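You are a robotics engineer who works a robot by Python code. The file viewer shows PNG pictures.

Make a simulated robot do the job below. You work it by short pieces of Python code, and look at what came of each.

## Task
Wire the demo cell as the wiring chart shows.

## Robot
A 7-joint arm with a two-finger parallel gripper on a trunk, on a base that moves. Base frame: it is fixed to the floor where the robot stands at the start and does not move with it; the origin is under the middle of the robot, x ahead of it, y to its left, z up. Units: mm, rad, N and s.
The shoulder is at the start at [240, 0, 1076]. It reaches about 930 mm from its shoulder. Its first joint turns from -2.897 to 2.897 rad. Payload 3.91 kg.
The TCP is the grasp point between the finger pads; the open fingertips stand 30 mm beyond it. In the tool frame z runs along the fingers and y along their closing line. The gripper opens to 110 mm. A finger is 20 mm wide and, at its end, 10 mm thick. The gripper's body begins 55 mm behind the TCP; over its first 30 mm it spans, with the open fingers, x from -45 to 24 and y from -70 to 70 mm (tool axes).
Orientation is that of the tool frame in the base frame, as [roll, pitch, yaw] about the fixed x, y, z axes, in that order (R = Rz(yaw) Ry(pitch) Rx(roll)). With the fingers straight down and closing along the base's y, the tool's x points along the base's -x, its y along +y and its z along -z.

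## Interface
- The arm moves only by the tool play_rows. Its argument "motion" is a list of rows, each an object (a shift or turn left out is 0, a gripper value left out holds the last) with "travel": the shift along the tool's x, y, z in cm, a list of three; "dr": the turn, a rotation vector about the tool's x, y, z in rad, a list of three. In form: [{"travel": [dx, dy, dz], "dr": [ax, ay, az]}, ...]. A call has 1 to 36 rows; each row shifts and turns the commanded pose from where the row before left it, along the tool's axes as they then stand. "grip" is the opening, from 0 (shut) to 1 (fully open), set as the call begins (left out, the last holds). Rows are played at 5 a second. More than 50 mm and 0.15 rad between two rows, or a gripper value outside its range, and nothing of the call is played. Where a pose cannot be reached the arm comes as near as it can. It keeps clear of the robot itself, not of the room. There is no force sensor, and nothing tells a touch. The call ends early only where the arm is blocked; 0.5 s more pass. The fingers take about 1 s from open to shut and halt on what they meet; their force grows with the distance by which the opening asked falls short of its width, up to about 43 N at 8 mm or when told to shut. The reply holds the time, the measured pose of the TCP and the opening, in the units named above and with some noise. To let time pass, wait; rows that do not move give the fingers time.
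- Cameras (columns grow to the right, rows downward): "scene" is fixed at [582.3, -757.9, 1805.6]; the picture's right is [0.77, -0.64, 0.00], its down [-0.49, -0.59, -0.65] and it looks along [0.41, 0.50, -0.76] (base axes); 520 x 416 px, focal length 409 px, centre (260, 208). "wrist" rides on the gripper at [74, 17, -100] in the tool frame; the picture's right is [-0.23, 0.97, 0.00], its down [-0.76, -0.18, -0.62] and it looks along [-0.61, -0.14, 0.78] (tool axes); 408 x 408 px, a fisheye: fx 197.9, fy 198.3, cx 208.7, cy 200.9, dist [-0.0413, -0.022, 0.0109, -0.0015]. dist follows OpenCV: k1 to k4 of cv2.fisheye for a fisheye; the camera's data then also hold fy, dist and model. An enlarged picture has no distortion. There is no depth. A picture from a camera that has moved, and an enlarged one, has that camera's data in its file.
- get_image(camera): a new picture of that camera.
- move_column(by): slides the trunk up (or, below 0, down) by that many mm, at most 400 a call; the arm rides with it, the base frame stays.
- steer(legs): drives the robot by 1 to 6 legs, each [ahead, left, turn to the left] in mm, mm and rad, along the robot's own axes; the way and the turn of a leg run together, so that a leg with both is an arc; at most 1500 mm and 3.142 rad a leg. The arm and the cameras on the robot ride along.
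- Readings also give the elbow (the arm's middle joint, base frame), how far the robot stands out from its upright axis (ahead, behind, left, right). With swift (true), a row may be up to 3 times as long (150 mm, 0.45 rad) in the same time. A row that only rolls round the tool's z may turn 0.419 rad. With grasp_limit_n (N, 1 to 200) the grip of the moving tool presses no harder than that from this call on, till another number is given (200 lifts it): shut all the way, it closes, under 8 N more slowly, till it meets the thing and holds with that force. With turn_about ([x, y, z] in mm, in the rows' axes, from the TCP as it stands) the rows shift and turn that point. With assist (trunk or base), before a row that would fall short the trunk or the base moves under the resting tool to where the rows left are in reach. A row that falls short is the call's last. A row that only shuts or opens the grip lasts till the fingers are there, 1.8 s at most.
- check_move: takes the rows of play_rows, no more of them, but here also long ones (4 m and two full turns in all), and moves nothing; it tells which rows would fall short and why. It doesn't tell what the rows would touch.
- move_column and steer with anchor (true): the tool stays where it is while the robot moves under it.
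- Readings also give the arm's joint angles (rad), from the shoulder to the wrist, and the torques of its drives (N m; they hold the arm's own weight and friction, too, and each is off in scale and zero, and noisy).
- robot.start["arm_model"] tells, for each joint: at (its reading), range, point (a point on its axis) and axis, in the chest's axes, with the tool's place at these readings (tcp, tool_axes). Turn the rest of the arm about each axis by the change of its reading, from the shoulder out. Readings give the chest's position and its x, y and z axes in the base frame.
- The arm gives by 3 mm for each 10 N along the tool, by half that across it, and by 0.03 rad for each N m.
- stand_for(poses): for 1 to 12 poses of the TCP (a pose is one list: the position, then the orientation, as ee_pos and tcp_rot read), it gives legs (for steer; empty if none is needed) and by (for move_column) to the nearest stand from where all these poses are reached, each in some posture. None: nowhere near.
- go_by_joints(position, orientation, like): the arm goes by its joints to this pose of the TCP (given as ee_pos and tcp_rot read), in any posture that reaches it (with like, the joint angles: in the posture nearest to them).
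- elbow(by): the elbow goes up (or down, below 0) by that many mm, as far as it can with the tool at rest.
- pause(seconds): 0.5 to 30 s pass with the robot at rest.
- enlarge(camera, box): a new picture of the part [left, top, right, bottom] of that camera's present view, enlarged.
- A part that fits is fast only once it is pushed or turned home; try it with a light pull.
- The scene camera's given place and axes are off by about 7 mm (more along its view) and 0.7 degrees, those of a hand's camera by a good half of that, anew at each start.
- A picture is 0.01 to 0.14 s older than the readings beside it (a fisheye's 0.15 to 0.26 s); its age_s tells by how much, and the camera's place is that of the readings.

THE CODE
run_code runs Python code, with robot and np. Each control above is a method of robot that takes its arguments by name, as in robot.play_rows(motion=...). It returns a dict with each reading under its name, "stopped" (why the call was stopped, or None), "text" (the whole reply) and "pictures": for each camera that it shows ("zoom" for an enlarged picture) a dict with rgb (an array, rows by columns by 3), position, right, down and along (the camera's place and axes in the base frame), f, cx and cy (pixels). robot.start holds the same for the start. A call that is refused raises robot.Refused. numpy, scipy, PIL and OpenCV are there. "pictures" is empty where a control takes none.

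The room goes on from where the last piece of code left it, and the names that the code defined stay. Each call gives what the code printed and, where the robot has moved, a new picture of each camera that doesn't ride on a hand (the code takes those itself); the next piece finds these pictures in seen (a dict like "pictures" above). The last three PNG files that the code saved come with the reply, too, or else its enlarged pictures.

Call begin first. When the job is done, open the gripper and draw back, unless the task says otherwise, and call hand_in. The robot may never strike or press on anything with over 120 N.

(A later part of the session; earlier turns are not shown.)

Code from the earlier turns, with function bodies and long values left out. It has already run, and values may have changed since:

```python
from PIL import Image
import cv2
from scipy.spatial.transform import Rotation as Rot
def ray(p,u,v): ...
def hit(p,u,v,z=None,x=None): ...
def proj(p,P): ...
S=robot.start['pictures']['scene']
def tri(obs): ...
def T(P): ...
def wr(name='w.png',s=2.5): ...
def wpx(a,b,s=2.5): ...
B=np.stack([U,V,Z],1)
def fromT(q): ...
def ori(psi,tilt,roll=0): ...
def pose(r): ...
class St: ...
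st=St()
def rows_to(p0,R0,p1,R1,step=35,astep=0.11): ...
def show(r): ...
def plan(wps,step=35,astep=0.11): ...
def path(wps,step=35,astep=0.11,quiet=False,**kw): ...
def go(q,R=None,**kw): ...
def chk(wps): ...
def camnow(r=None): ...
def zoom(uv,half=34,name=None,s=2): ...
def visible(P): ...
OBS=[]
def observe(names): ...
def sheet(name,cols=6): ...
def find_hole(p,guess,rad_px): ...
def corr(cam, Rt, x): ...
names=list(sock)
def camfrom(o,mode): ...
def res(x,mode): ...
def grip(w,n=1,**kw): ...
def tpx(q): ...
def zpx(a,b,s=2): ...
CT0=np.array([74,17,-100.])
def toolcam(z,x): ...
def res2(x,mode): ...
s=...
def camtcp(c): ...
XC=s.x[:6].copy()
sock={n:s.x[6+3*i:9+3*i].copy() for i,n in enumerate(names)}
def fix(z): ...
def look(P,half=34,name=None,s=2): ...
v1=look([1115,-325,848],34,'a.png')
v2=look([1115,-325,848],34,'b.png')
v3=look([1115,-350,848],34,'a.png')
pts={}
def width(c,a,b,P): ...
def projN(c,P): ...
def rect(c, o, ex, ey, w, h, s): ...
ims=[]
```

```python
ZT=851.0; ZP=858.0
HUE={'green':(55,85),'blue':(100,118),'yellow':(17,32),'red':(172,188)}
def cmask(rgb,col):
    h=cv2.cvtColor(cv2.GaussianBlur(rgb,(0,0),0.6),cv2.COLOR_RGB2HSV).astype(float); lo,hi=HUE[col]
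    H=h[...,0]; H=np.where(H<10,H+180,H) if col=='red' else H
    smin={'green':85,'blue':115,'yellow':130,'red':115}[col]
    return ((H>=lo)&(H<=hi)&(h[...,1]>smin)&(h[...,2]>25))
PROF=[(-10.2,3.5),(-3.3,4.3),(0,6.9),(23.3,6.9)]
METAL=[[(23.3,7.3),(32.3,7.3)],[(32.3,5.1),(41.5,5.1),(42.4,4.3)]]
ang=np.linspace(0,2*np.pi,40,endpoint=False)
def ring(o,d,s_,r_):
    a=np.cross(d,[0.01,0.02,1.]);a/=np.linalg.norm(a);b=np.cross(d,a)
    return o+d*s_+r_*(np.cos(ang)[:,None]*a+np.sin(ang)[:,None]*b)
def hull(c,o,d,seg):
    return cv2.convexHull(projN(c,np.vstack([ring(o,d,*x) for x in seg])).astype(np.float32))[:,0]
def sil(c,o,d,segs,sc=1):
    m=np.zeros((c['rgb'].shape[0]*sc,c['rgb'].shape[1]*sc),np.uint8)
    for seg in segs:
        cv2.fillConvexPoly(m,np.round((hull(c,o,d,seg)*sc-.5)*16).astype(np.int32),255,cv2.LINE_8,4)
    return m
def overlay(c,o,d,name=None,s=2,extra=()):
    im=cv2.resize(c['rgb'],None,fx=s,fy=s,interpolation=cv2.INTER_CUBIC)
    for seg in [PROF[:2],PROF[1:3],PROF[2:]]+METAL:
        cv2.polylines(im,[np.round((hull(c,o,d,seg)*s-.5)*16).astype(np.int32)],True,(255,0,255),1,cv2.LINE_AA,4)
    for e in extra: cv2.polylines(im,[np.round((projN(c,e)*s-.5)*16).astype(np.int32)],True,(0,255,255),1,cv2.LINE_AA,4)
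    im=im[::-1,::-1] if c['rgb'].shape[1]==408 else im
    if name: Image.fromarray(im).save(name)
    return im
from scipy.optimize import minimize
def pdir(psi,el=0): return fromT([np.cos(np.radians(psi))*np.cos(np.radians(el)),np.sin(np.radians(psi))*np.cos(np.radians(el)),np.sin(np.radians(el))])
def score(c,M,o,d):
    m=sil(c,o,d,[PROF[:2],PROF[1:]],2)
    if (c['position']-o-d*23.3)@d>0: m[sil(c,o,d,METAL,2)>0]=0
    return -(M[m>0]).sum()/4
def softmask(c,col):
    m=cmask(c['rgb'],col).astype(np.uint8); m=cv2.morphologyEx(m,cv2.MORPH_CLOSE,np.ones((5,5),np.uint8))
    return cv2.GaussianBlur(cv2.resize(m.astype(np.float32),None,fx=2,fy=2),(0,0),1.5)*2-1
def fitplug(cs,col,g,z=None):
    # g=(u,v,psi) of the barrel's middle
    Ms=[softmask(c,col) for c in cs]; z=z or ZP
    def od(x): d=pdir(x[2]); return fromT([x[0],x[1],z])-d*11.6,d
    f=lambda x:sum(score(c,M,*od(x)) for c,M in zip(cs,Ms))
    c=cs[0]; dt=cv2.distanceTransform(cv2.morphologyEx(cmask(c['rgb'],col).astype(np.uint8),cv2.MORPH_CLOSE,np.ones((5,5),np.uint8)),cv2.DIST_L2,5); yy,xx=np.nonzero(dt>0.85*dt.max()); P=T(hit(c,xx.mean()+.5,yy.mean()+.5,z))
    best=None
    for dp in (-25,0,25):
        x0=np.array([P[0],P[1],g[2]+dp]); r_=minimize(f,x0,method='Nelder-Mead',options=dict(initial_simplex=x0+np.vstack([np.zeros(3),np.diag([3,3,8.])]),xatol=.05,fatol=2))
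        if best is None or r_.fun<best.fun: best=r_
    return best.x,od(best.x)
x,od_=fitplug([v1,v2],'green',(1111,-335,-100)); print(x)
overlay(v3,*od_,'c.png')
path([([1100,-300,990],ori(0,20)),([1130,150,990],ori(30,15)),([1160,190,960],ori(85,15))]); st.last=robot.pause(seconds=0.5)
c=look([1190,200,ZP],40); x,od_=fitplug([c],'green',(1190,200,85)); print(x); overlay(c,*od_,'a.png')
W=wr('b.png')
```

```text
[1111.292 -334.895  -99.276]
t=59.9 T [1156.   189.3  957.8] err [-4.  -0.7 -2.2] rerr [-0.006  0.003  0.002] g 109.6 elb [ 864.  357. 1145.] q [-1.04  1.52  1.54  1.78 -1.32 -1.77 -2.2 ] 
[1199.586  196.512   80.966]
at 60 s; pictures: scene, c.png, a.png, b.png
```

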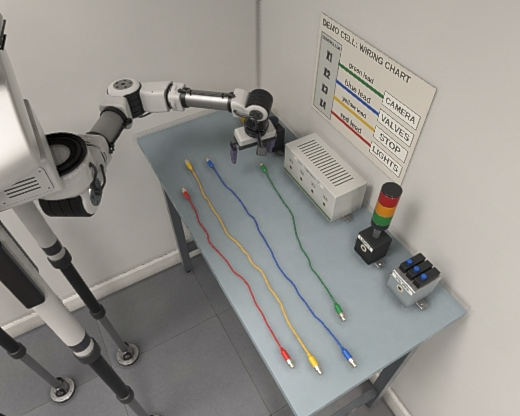

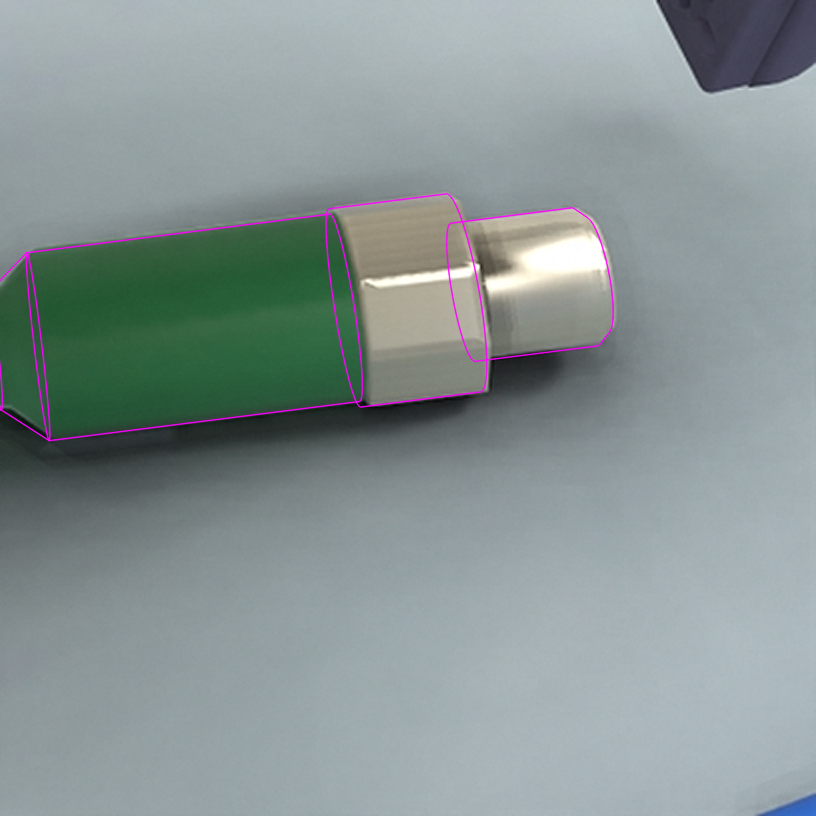

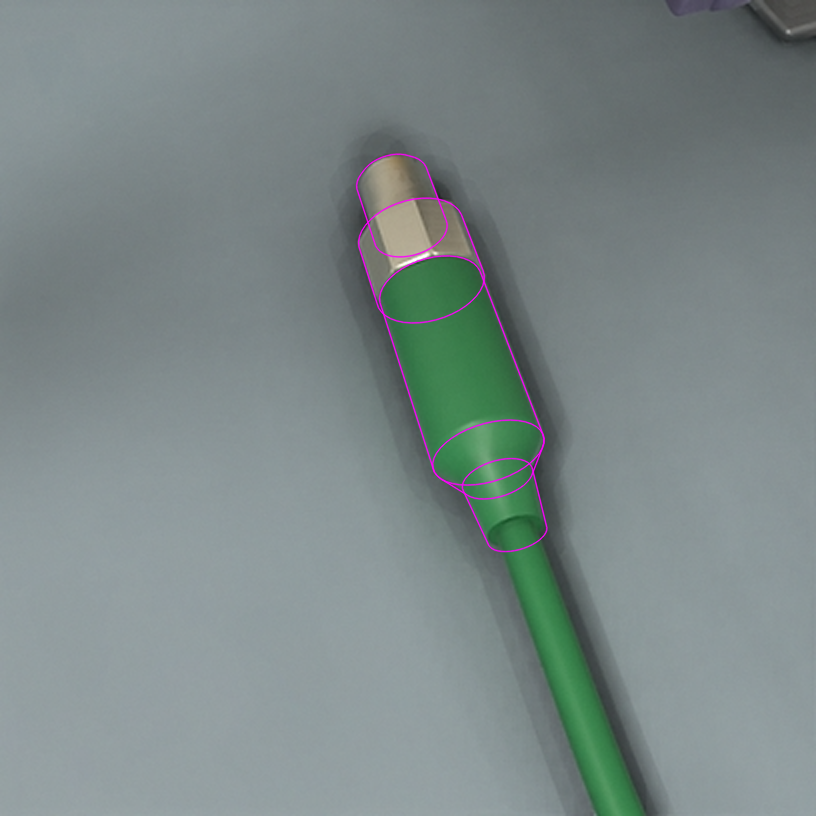

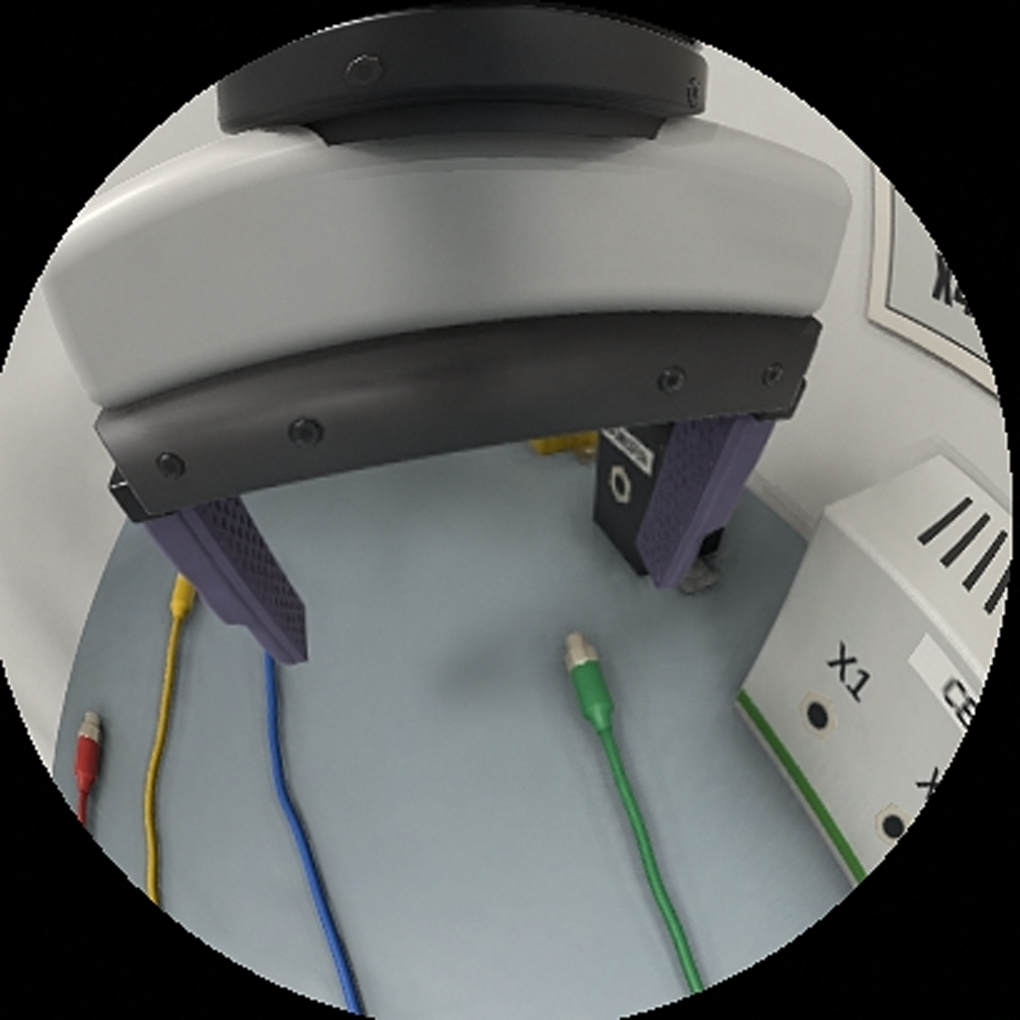

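```python
Wc=fix(W)
def hitu(c,uv,u0):
    d=T(ray(c,*uv)); o=T(c['position']); return o+d*(u0-o[0])/d[0]
print('ctl bottom',hitu(Wc,wpx(738,706),1257.3),'ctl top',hitu(Wc,wpx(826,508),1257.3),'cam box',hitu(Wc,wpx(640,574),1257),T(hit(Wc,*wpx(640,574),ZT)))
tc=toolcam(W,XC)
for n,(a,b) in dict(railL=(97,425),railL2=(140,513),railR=(821,322),railR2=(797,412),whiteL=(103,407),whiteL2=(42,285),whiteR=(817,316),whiteR2=(850,200)).items():
    for x0 in (17,24): print(n,x0,hit(tc,*wpx(a,b),x=x0).round(0),end='  ')
    print()
r=robot.enlarge(camera='scene',box=[215,80,315,180]); Image.fromarray(cv2.resize(r['pictures']['zoom']['rgb'],None,fx=2,fy=2,interpolation=cv2.INTER_CUBIC)).save('a.png'); zs=r['pictures']['zoom']
```

```text
ctl bottom [1257.3    158.729  856.631] ctl top [1257.3    161.623  963.306] cam box [1257.     253.232  856.115] [1260.347  257.565  851.   ]
railL 17 [ 17.  59. -71.]  railL 24 [ 24.  53. -75.]  
railL2 17 [ 17.  62. -51.]  railL2 24 [ 24.  56. -58.]  
railR 17 [ 17. -63. -72.]  railR 24 [ 24. -53. -76.]  
railR2 17 [ 17. -67. -48.]  railR2 24 [ 24. -57. -55.]  
whiteL 17 [ 17.  56. -73.]  whiteL 24 [ 24.  51. -77.]  
whiteL2 17 [ 17.  58. -96.]  whiteL2 24 [ 24.  52. -97.]  
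whiteR 17 [ 17. -61. -73.]  whiteR 24 [ 24. -52. -77.]  
whiteR2 17 [ 17. -61. -98.]  whiteR2 24 [ 24. -51. -98.]
at 60 s; pictures: a.png
```

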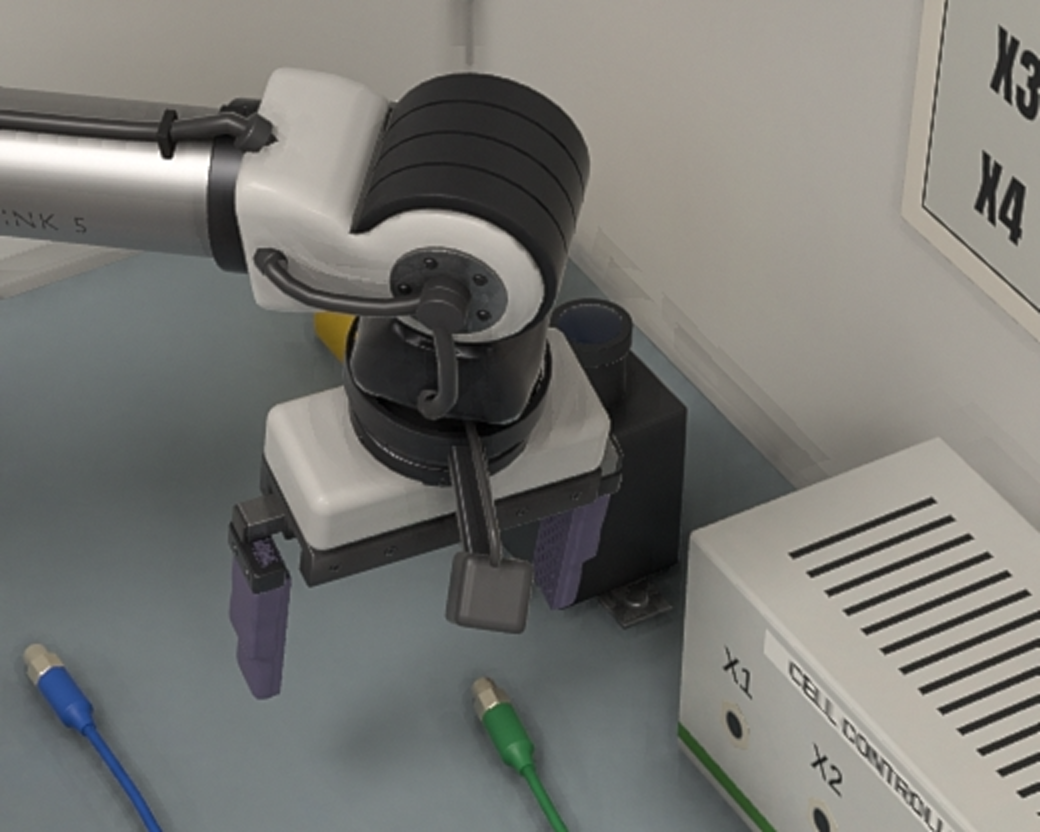

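```python
def est(verbose=False):
    z=robot.get_image(camera='wrist')['pictures']['wrist']; pc,Rc=camtcp(z); p,R=pose(st.last)
    if verbose: print('cam-ee',T(pc-p).round(1),(R.T@(pc-p)).round(1))
    Rm=Rot.from_matrix([Rc,R]).mean().as_matrix()
    return 0.6*pc+0.4*(p+fromT([-.4,.8,.6])),Rm
def sync():
    st.p,st.R=est(); return T(st.p)
def servo(q,R,n=2,tol=0.8,**kw):
    for i in range(n):
        go(q,R,quiet=True,**kw); p,Rm=est(); e=T(p)-q; er=Rot.from_matrix(Rm@R.T).as_rotvec()
        st.p,st.R=p,Rm
        if np.linalg.norm(e)<tol and np.linalg.norm(er)<0.006: break
    print('servo err',e.round(1),T(er).round(3)); return e
TILT=12; SM=10.8
def zg_for(tilt,clear=0.8): a=np.radians(tilt); return 30-(7-clear-10*np.sin(a))/np.cos(a)
def grasp_pose(x,tilt=TILT,dz=0,side=0):
    R=ori(x[2],tilt); d=T(pdir(x[2])); M=np.array([x[0],x[1],ZP])+d*(SM-11.6)+side*T(R[:,1])
    return M-T(R[:,2])*zg_for(tilt)+[0,0,dz],R
est(True); sync()
grip(52)
q,R=grasp_pose(x,dz=25,side=13); print(q)
path([(q+[-10,0,50],R)]); servo(q,R,step=20)
c=look([x[0],x[1],ZP],40); x2,od_=fitplug([c],'green',x); print(x2); overlay(c,*od_,'a.png')
W=wr('b.png')
r=robot.enlarge(camera='scene',box=[215,80,315,180]); Image.fromarray(cv2.resize(r['pictures']['zoom']['rgb'],None,fx=2,fy=2,interpolation=cv2.INTER_CUBIC)).save('c.png')
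```

```text
cam-ee [-0.4  1.5  2.1] [-1.9  0.6 -1.7]
[1185.78   192.468  908.224]
t=62.0 T [1177.9  191.4  958.9] err [ 2.1 -1.   0.7] rerr [0.002 0.005 0.003] g 51.4 elb [ 871.  347. 1139.] q [-1.02  1.51  1.52  1.7  -1.34 -1.74 -2.08] 
servo err [-0.5  0.1 -0.4] [-0.001 -0.002  0.002]
[1198.424  195.318   80.891]
at 64 s; pictures: scene, a.png, b.png, c.png
```

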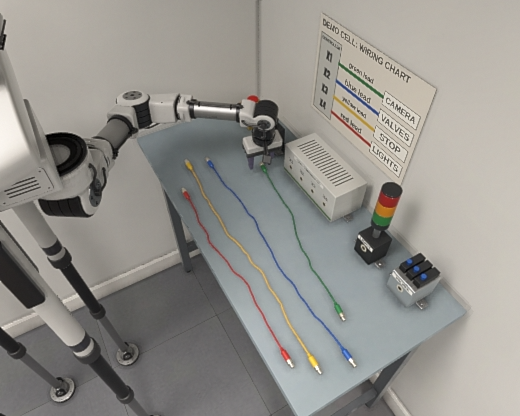

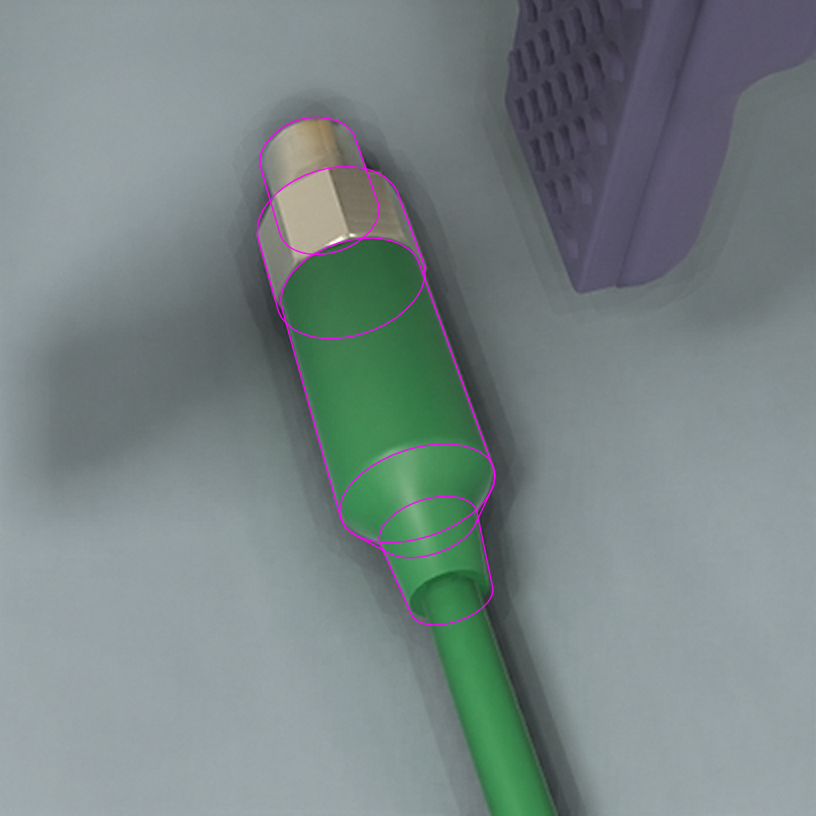

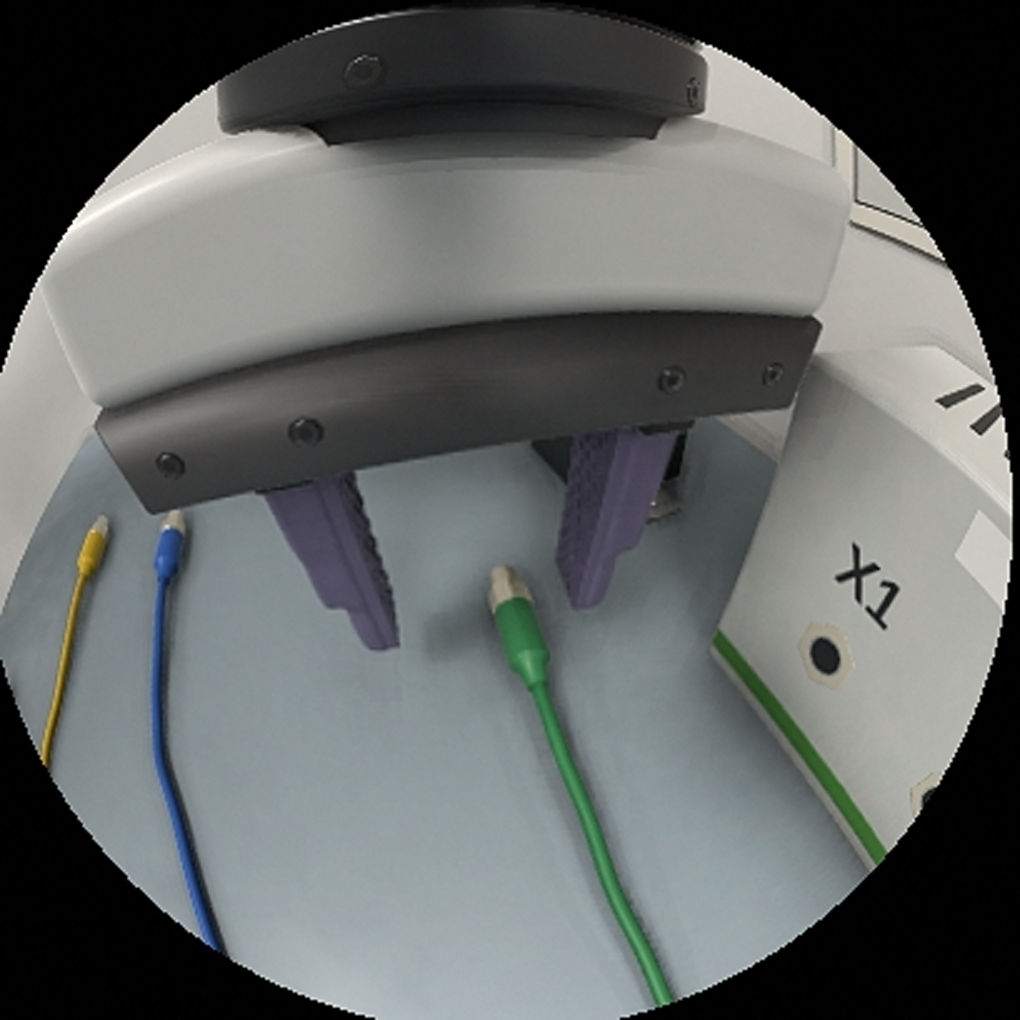

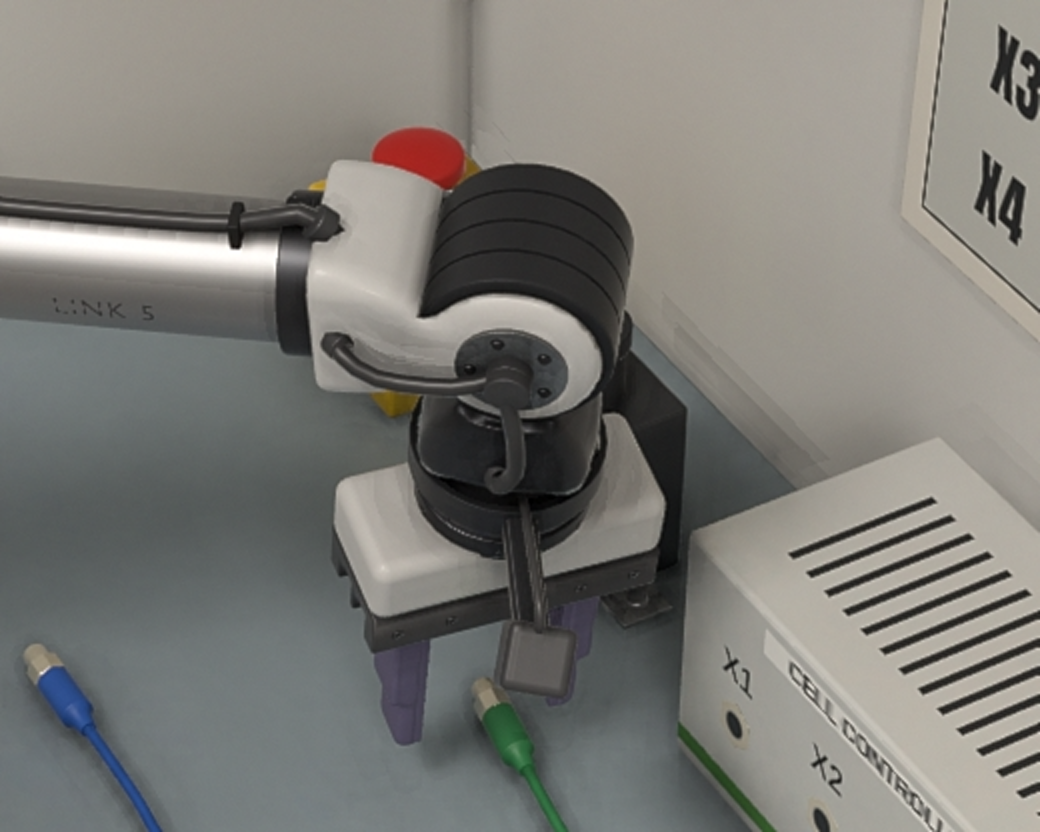

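```python
x=(x+2*x2)/3
q,R=grasp_pose(x,dz=1.5,side=12.5); servo(q,R,step=10)
for w in (42,36,30,24,18): grip(w)
grip(32); st.last=robot.pause(seconds=0.5)
c=look(q+[0,0,-25],36); x,od_=fitplug([c],'green',x); print(x); overlay(c,*od_,'a.png')
print('plug middle in tool',c['tR'].T@(od_[0]+od_[1]*SM-c['tp']),c['tR'].T@od_[1])
```

```text
servo err [-1.7  0.2  1.2] [ 0.001 -0.001 -0.004]
[1186.429  198.97    86.027]
plug middle in tool [-0.566 -0.964 28.076] [-0.974  0.086  0.207]
at 70 s; pictures: scene, a.png
```

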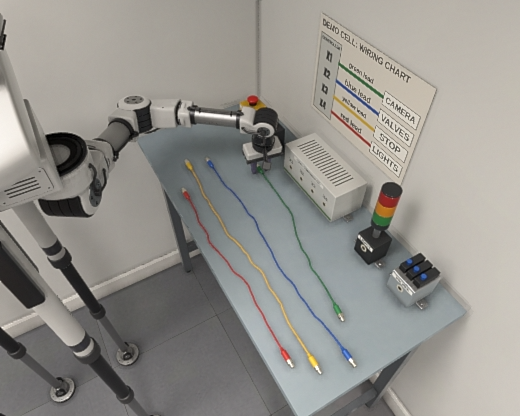

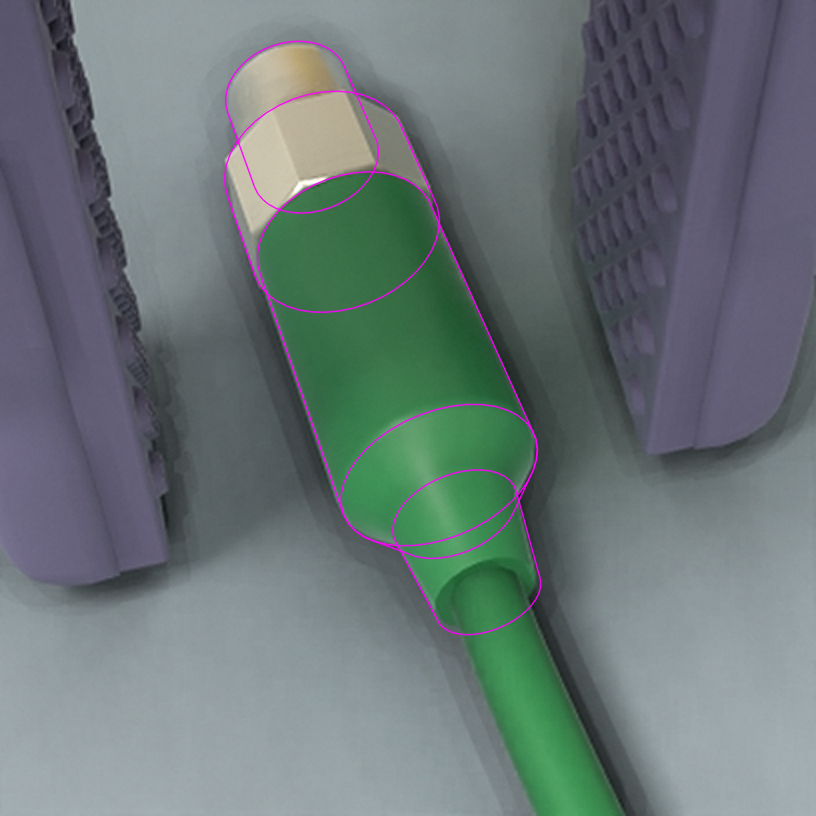

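```python
st.p,st.R=c['tp'],c['tR']
q,R=grasp_pose(x); go(q,R,step=5)
c=look(q+[0,0,-25],36); x,od_=fitplug([c],'green',x); print(x)
print('plug middle in tool',c['tR'].T@(od_[0]+od_[1]*SM-c['tp']),c['tR'].T@od_[1])
grip(20); r=grip(0,2); show(r)
def inhand(col,g=None,name='a.png',half=34):
    z=zoom(tpx([-8,0,27]),half); c=toolcam(z,XC); c['rgb']=z['rgb']; M=softmask(c,col)
    a=np.radians(TILT); g=np.array([0,0,zg_for(TILT),TILT,0.]) if g is None else g
    def od(x):
        a=np.radians(x[3]);b=np.radians(x[4]); d=np.array([-np.cos(a)*np.cos(b),np.sin(b),np.sin(a)*np.cos(b)]); return x[:3]-d*SM,d
    return c,M,od,g
c,M,od,g=inhand('green'); overlay(c,*od(g),'a.png')
```

```text
t=70.9 T [1187.2  191.1  881.9] err [ 1.2 -1.8 -1.3] rerr [ 0.002  0.    -0.001] g 31.8 elb [ 875.  339. 1094.] q [-0.98  1.39  1.6   1.63 -1.21 -1.67 -2.14] 
[1188.005  197.866   87.005]
plug middle in tool [ 0.904  0.25  24.649] [-0.977  0.02   0.21 ]
t=72.3 T [1186.9  190.7  882. ] err [ 0.9 -2.1 -1.2] rerr [ 0.002  0.    -0.001] g 12.1 elb [ 875.  339. 1094.] q [-0.98  1.39  1.6   1.63 -1.21 -1.67 -2.14]
at 72 s; pictures: scene, a.png
```

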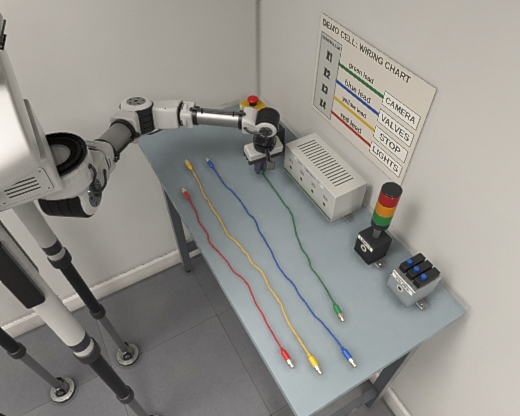

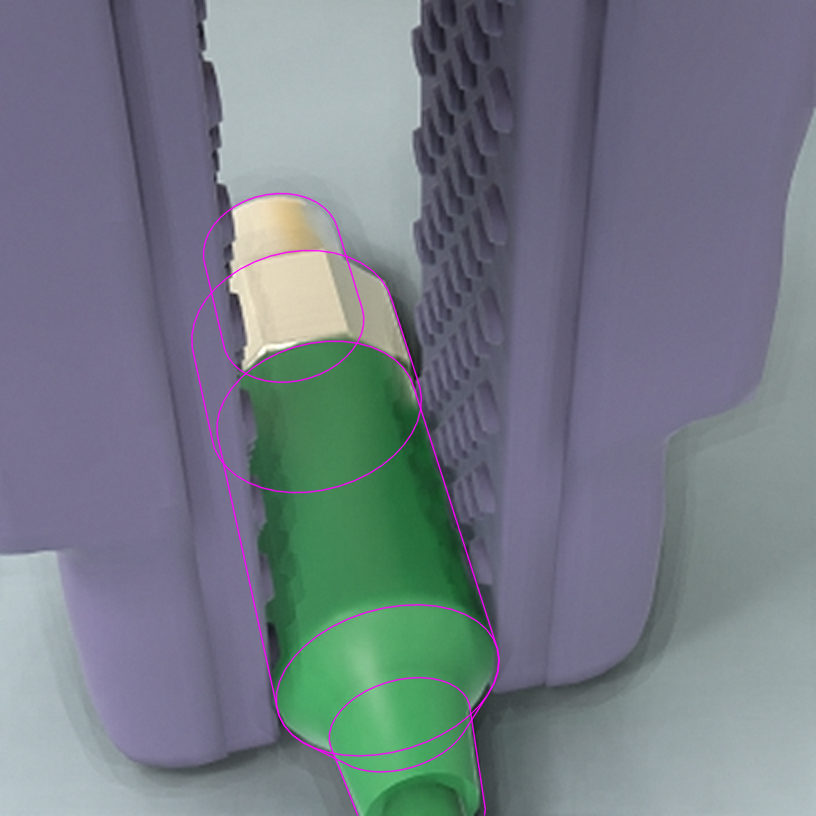

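```python
PSI=0.35
st.g=np.array([0.3,0,25.5,TILT,0.])
def hand_od(g):
    a=np.radians(g[3]);b=np.radians(g[4]); d=np.array([-np.cos(a)*np.cos(b),np.sin(b),np.sin(a)*np.cos(b)]); return g[:3]-d*SM,d
def ins_pose(n,gap,g=None,dv=0,dz=0):
    g=st.g if g is None else g
    o,d=hand_od(g); R=ori(PSI,g[3]); tip=o+d*42.4
    return sock[n]-T(pdir(PSI))*gap+[0,dv,dz]-T(R@tip),R
sync()
q0=T(st.p)
q,R=ins_pose('CAMERA',15)
path([(q0+[-5,0,45],None),([1165,215,930],None),([1175,270,930],R)],step=20,astep=0.09)
servo(q,R,step=15)
def szoom(P,half=24,name=None,s=2):
    u,v=proj(S,fromT(P)); r=robot.enlarge(camera='scene',box=[int(u-half*1.25),int(v-half),int(u+half*1.25),int(v+half)]); z=r['pictures']['zoom']
    if name: Image.fromarray(cv2.resize(z['rgb'],None,fx=s,fy=s,interpolation=cv2.INTER_CUBIC)).save(name)
    return z
def view(n,name='a.png',half=34):
    z=zoom(tpx([-18,0,27]),half); c=fix(z); o,d=hand_od(st.g)
    ob,db=c['tp']+c['tR']@o,c['tR']@d
    P=fromT(sock[n]); ex=[ring(P,pdir(PSI),0,5.5),ring(P,pdir(PSI),0,9.4)]
    overlay(c,ob,db,name,extra=ex); print('tip-sock',(T(ob+db*42.4)-sock[n]).round(1),'dir',T(db)); return c
c=view('CAMERA')
zs=szoom(sock['CAMERA']+[-20,0,0],33,'b.png')
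```

```text
t=77.1 T [1174.8  267.4  930.2] err [-0.2 -2.6  0.2] rerr [0.003 0.005 0.001] g 12.1 elb [ 796.  394. 1117.] q [-1.26  1.47  1.54  1.72 -1.38 -1.44 -0.47] 
servo err [-1.3  1.3 -0.9] [-0.002 -0.005 -0.004]
tip-sock [-15.7   1.4  -0.3] dir [1.    0.003 0.005]
at 79 s; pictures: scene, a.png, b.png
```

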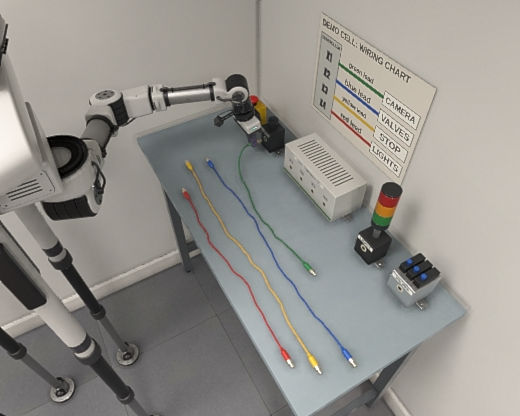

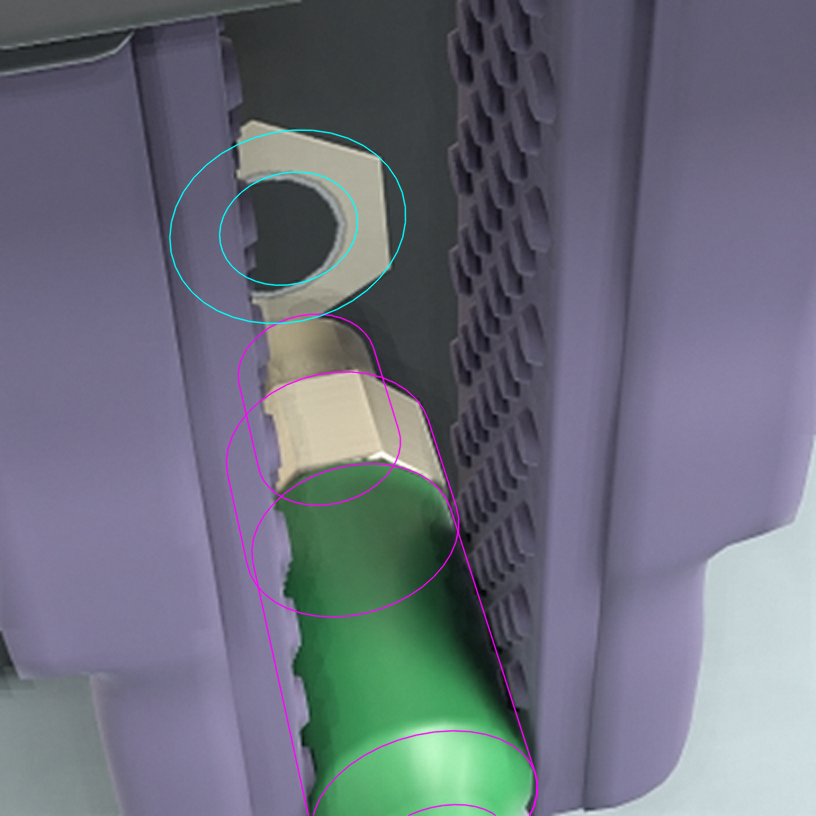

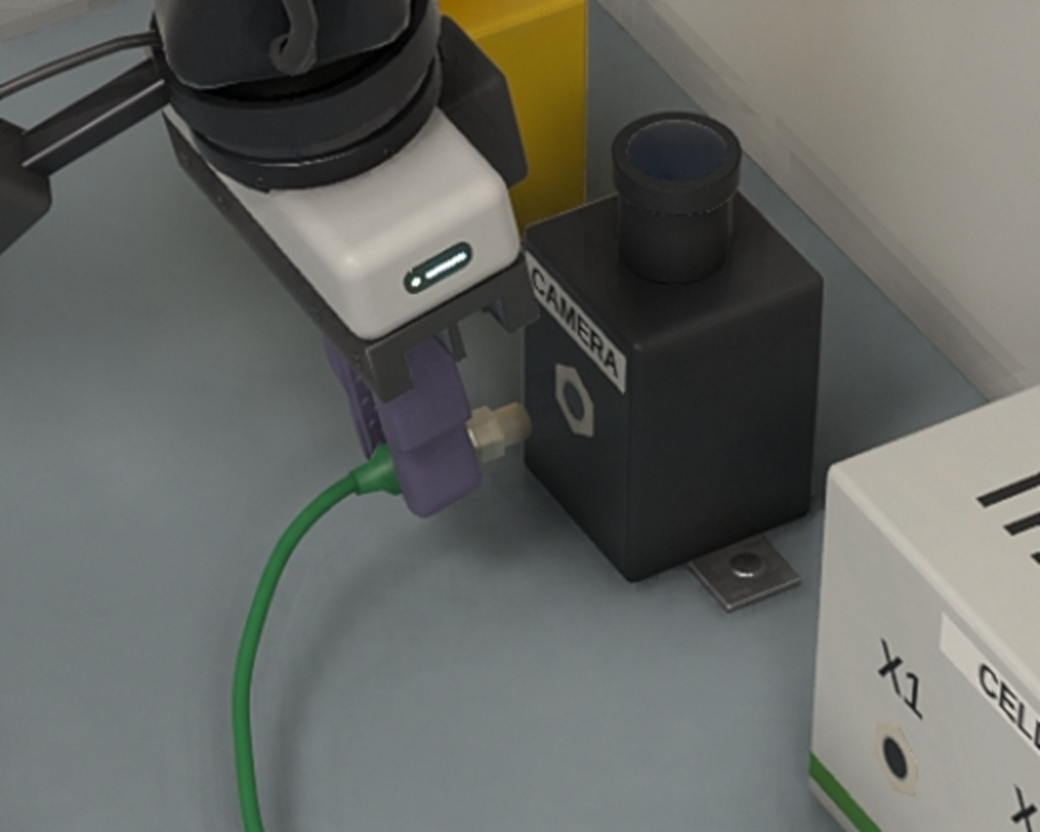

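```python
from scipy.ndimage import map_coordinates
def gray(c,sig=0.6): return cv2.GaussianBlur(cv2.cvtColor(c['rgb'],cv2.COLOR_RGB2GRAY).astype(np.float32),(0,0),sig)
def samp(G,uv): return map_coordinates(G,[uv[...,1]-.5,uv[...,0]-.5],order=1,mode='nearest')
def hole_off(c,n,angs,rng=4.5,stp=0.1,g0=(0,0)):
    # offset (dv,dz) of the hole seen in c from its stored place; angs: 0=right(-v), 90=up
    G=gray(c); a=np.radians(angs); e=np.stack([0*a,-np.cos(a),np.sin(a)],1)
    t=np.arange(-rng,rng+.01,stp); DV,DZ=np.meshgrid(t+g0[0],t+g0[1],indexing='ij'); C=sock[n]+np.stack([0*DV,DV,DZ],-1)
    f=lambda r_:samp(G,projN(c,(C[:,:,None,:]+r_*e)@B.T))
    sc=np.clip(f(5.9)-f(5.1),-20,70).mean(-1)+0.3*np.clip(f(7.5)-f(4.),-20,70).mean(-1)
    i,j=np.unravel_index(sc.argmax(),sc.shape); return np.array([0,DV[i,j],DZ[i,j]]),sc.max()
def measure(n,col,name='a.png',angs=np.arange(-75,100,8)):
    z=zoom(tpx([-18,0,27]),34); c=fix(z); o,d=hand_od(st.g); ob,db=c['tp']+c['tR']@o,c['tR']@d
    off,sc=hole_off(c,n,angs); P=fromT(sock[n]+off)
    im1=overlay(c,ob,db,None,extra=[ring(P,pdir(PSI),0,5.5)])
    rel=T(ob+db*42.4-P); print('hole off',off.round(1),round(sc),'tip-hole',rel.round(1),'dir',T(db).round(3))
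    zs=szoom(sock[n]+[-20,0,0],33); cs=dict(zs); cs['position']=zs['position']+st.soff
    offs,sc2=hole_off(cs,n,np.arange(0,360,10),rng=14,stp=0.2); sh=fromT(off-offs); cs['position']=cs['position']+sh
    print('scene',offs.round(1),round(sc2))
    im2=overlay(cs,ob,db,None,s=6,extra=[ring(P,pdir(PSI),0,5.5)]); u,v=(projN(cs,P-pdir(PSI)*25)*6).astype(int)
    im2=cv2.getRectSubPix(im2,(816,816),(float(u),float(v)))
    Image.fromarray(np.hstack([im1,im2])).save(name); st.c=c; st.rel=rel; st.cs=cs
    return rel
st.soff=np.zeros(3)
rel=measure('CAMERA','green')
```

```text
hole off [ 0.   1.5 -0.3] 91 tip-hole [-15.7  -0.1  -0. ] dir [1.    0.003 0.005]
scene [ 0.   8.  -6.4] 30
at 79 s; pictures: a.png
```

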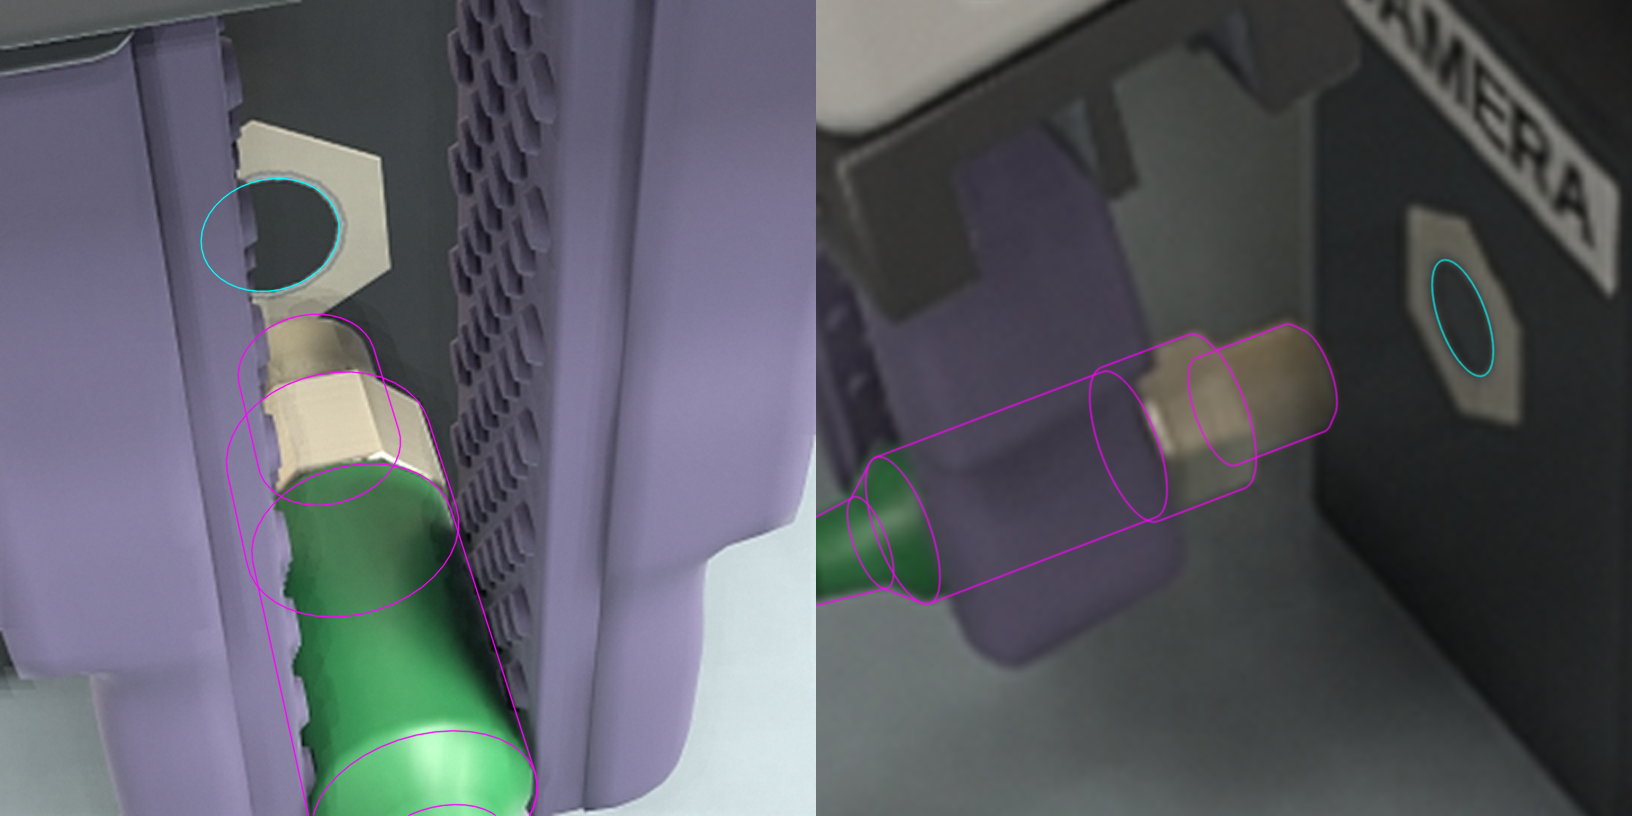

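```python
AX=T(pdir(PSI))
def nudge(d,step=4,**kw): return go(T(st.p)+np.array(d,float),None,step=step,**kw)
r=nudge(AX*11); print(r['joint torques'])
rel=measure('CAMERA','green',angs=np.arange(-10,105,6))
```

```text
t=79.5 T [1215.7  284.   919.1] err [ 0.7 -2.3 -0.8] rerr [-0.     0.    -0.001] g 12.1 elb [ 825.  376. 1110.] q [-1.17  1.44  1.53  1.54 -1.37 -1.41 -0.37] 
[1.18, 19.67, -8.79, 1.41, 0.17, 0.25, -0.12]
hole off [ 0.  -0.2 -0. ] 91 tip-hole [-5.8  0.9 -1. ] dir [1.    0.002 0.005]
scene [ 0.   8.2 -6.4] 23
at 80 s; pictures: scene, a.png
```

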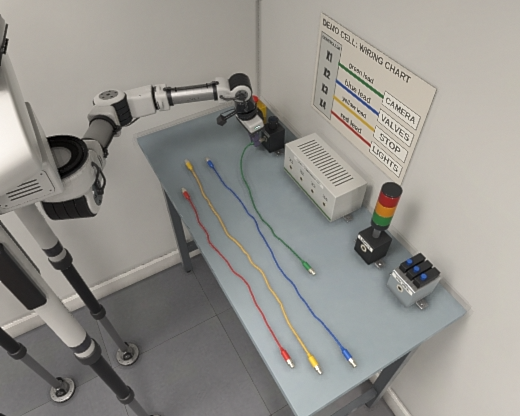

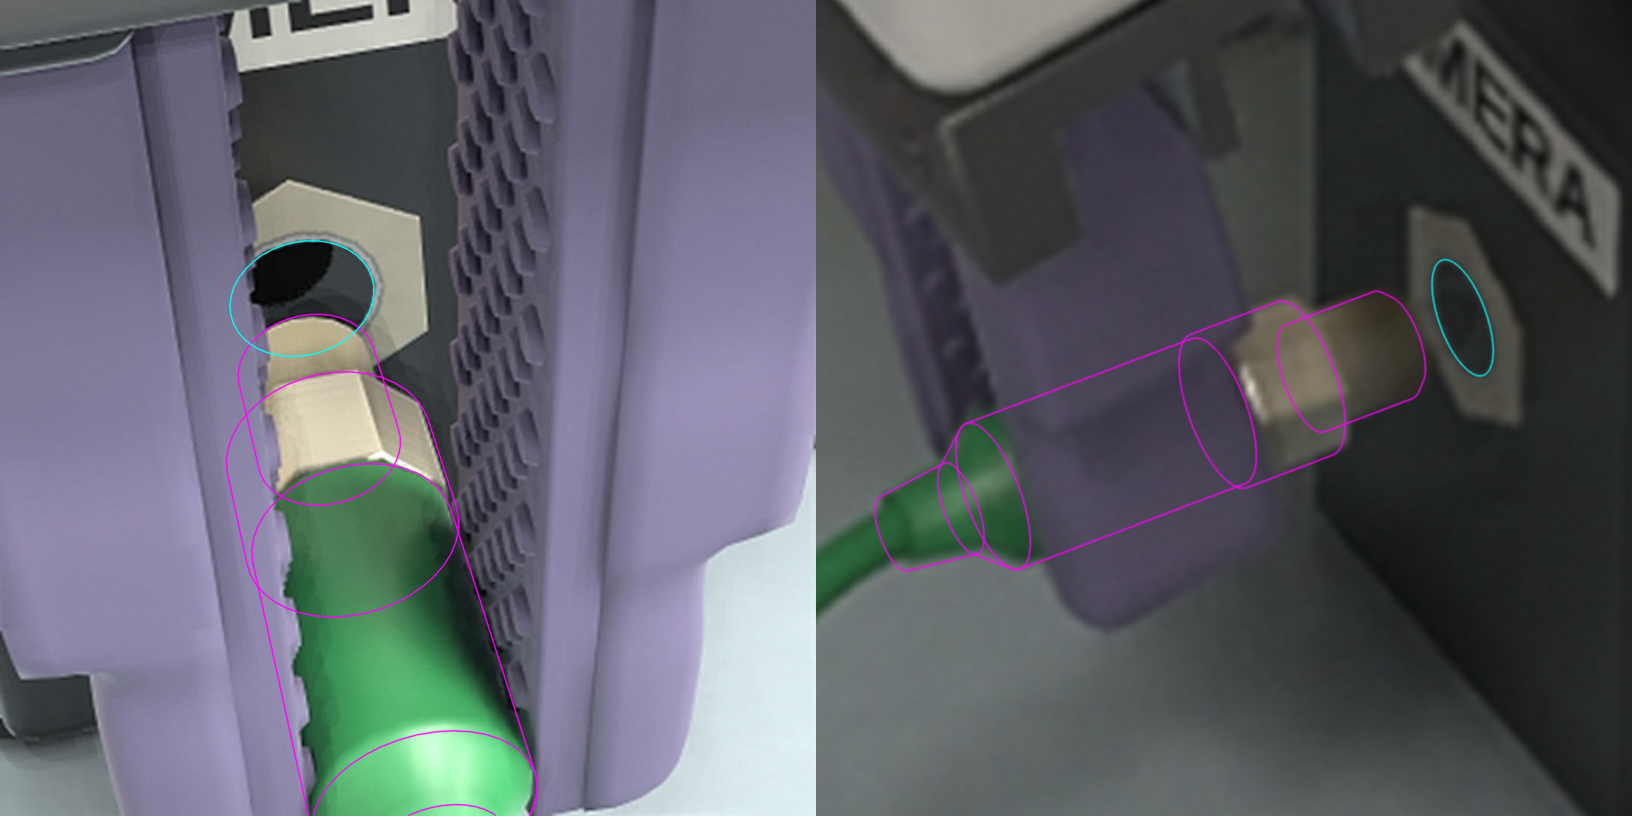

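```python
def settle(t=0.6): st.last=robot.pause(seconds=t); return st.last
show(settle())
rel=measure('CAMERA','green',angs=np.arange(-10,105,6))
```

```text
t=80.1 T [1215.7  284.   919.1] err [ 0.6 -2.3 -0.8] rerr [-0.     0.    -0.001] g 12.1 elb [ 825.  376. 1110.] q [-1.17  1.44  1.53  1.54 -1.37 -1.41 -0.37] 
hole off [ 0.   0.3 -1.2] 91 tip-hole [-5.9  0.4  0.2] dir [1.    0.002 0.005]
scene [ 0.   8.2 -6.4] 23
at 80 s; pictures: scene, a.png
```

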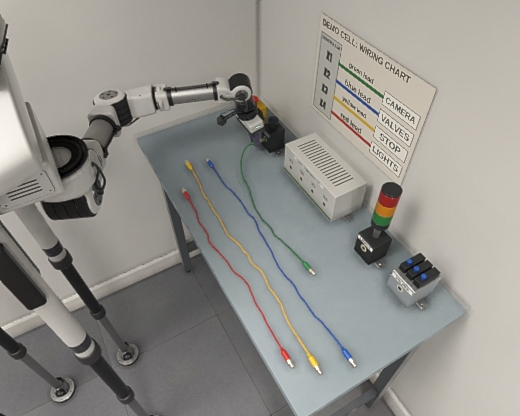

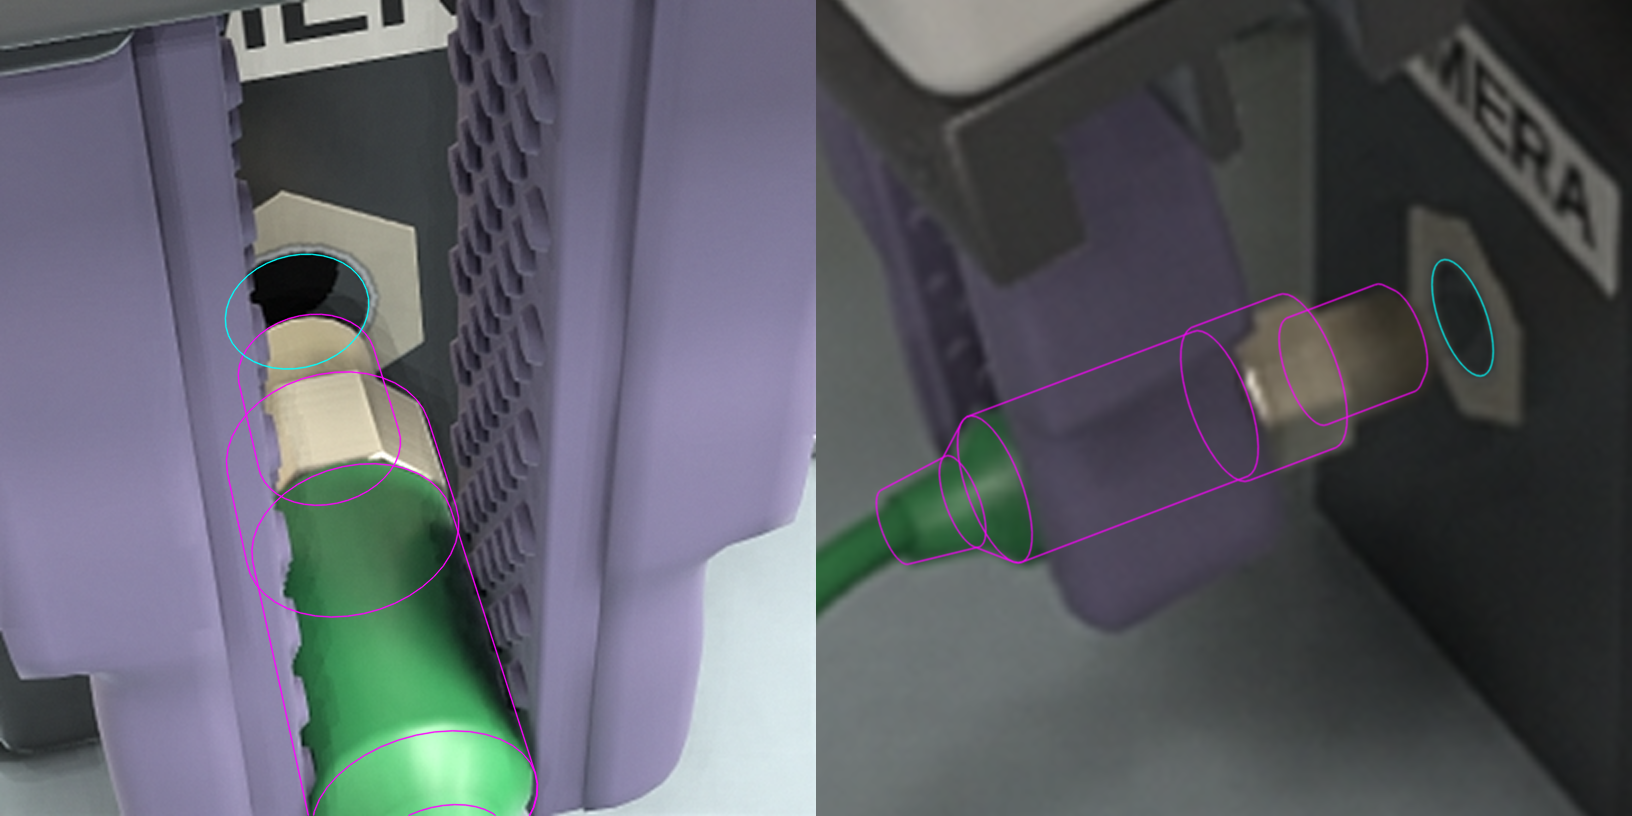

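```python
def tq(): return np.array(st.last['joint torques'])
t0=tq(); print(t0)
nudge(AX*2+[0,-0.3,0.5]); nudge(AX*7,step=2); settle(); print(tq()-t0)
def look2(n,name='a.png'):
    z=zoom(tpx([-18,0,27]),34); c=fix(z); o,d=hand_od(st.g); ob,db=c['tp']+c['tR']@o,c['tR']@d; P=fromT(sock[n])
    im1=overlay(c,ob,db,None); print('tip-sock',T(ob+db*42.4-P).round(1))
    zs=szoom(sock[n]+[-20,0,0],33); cs=dict(zs); cs['position']=st.cs['position']
    im2=cv2.resize(cs['rgb'],None,fx=6,fy=6,interpolation=cv2.INTER_CUBIC); u,v=(projN(cs,P-pdir(PSI)*25)*6).astype(int)
    im2=cv2.getRectSubPix(im2,(816,816),(float(u),float(v)))
    Image.fromarray(np.hstack([im1,im2])).save(name)
look2('CAMERA')
```

```text
[ 1.19 19.49 -8.87  1.5   0.09  0.26 -0.1 ]
t=80.6 T [1216.7  282.9  918.9] err [-0.4 -3.2 -1.5] rerr [-0.     0.    -0.001] g 12.1 elb [ 824.  377. 1112.] q [-1.17  1.44  1.53  1.53 -1.37 -1.41 -0.37] 
t=81.8 T [1223.4  282.7  920.6] err [-0.7 -3.4  0.2] rerr [0.001 0.001 0.001] g 12.1 elb [ 833.  375. 1110.] q [-1.15  1.44  1.52  1.5  -1.37 -1.41 -0.35] 
[ 0.81  0.09  0.15 -0.52  0.28  0.74  0.01]
tip-sock [3.2 0.6 0.7]
at 82 s; pictures: scene, a.png
```

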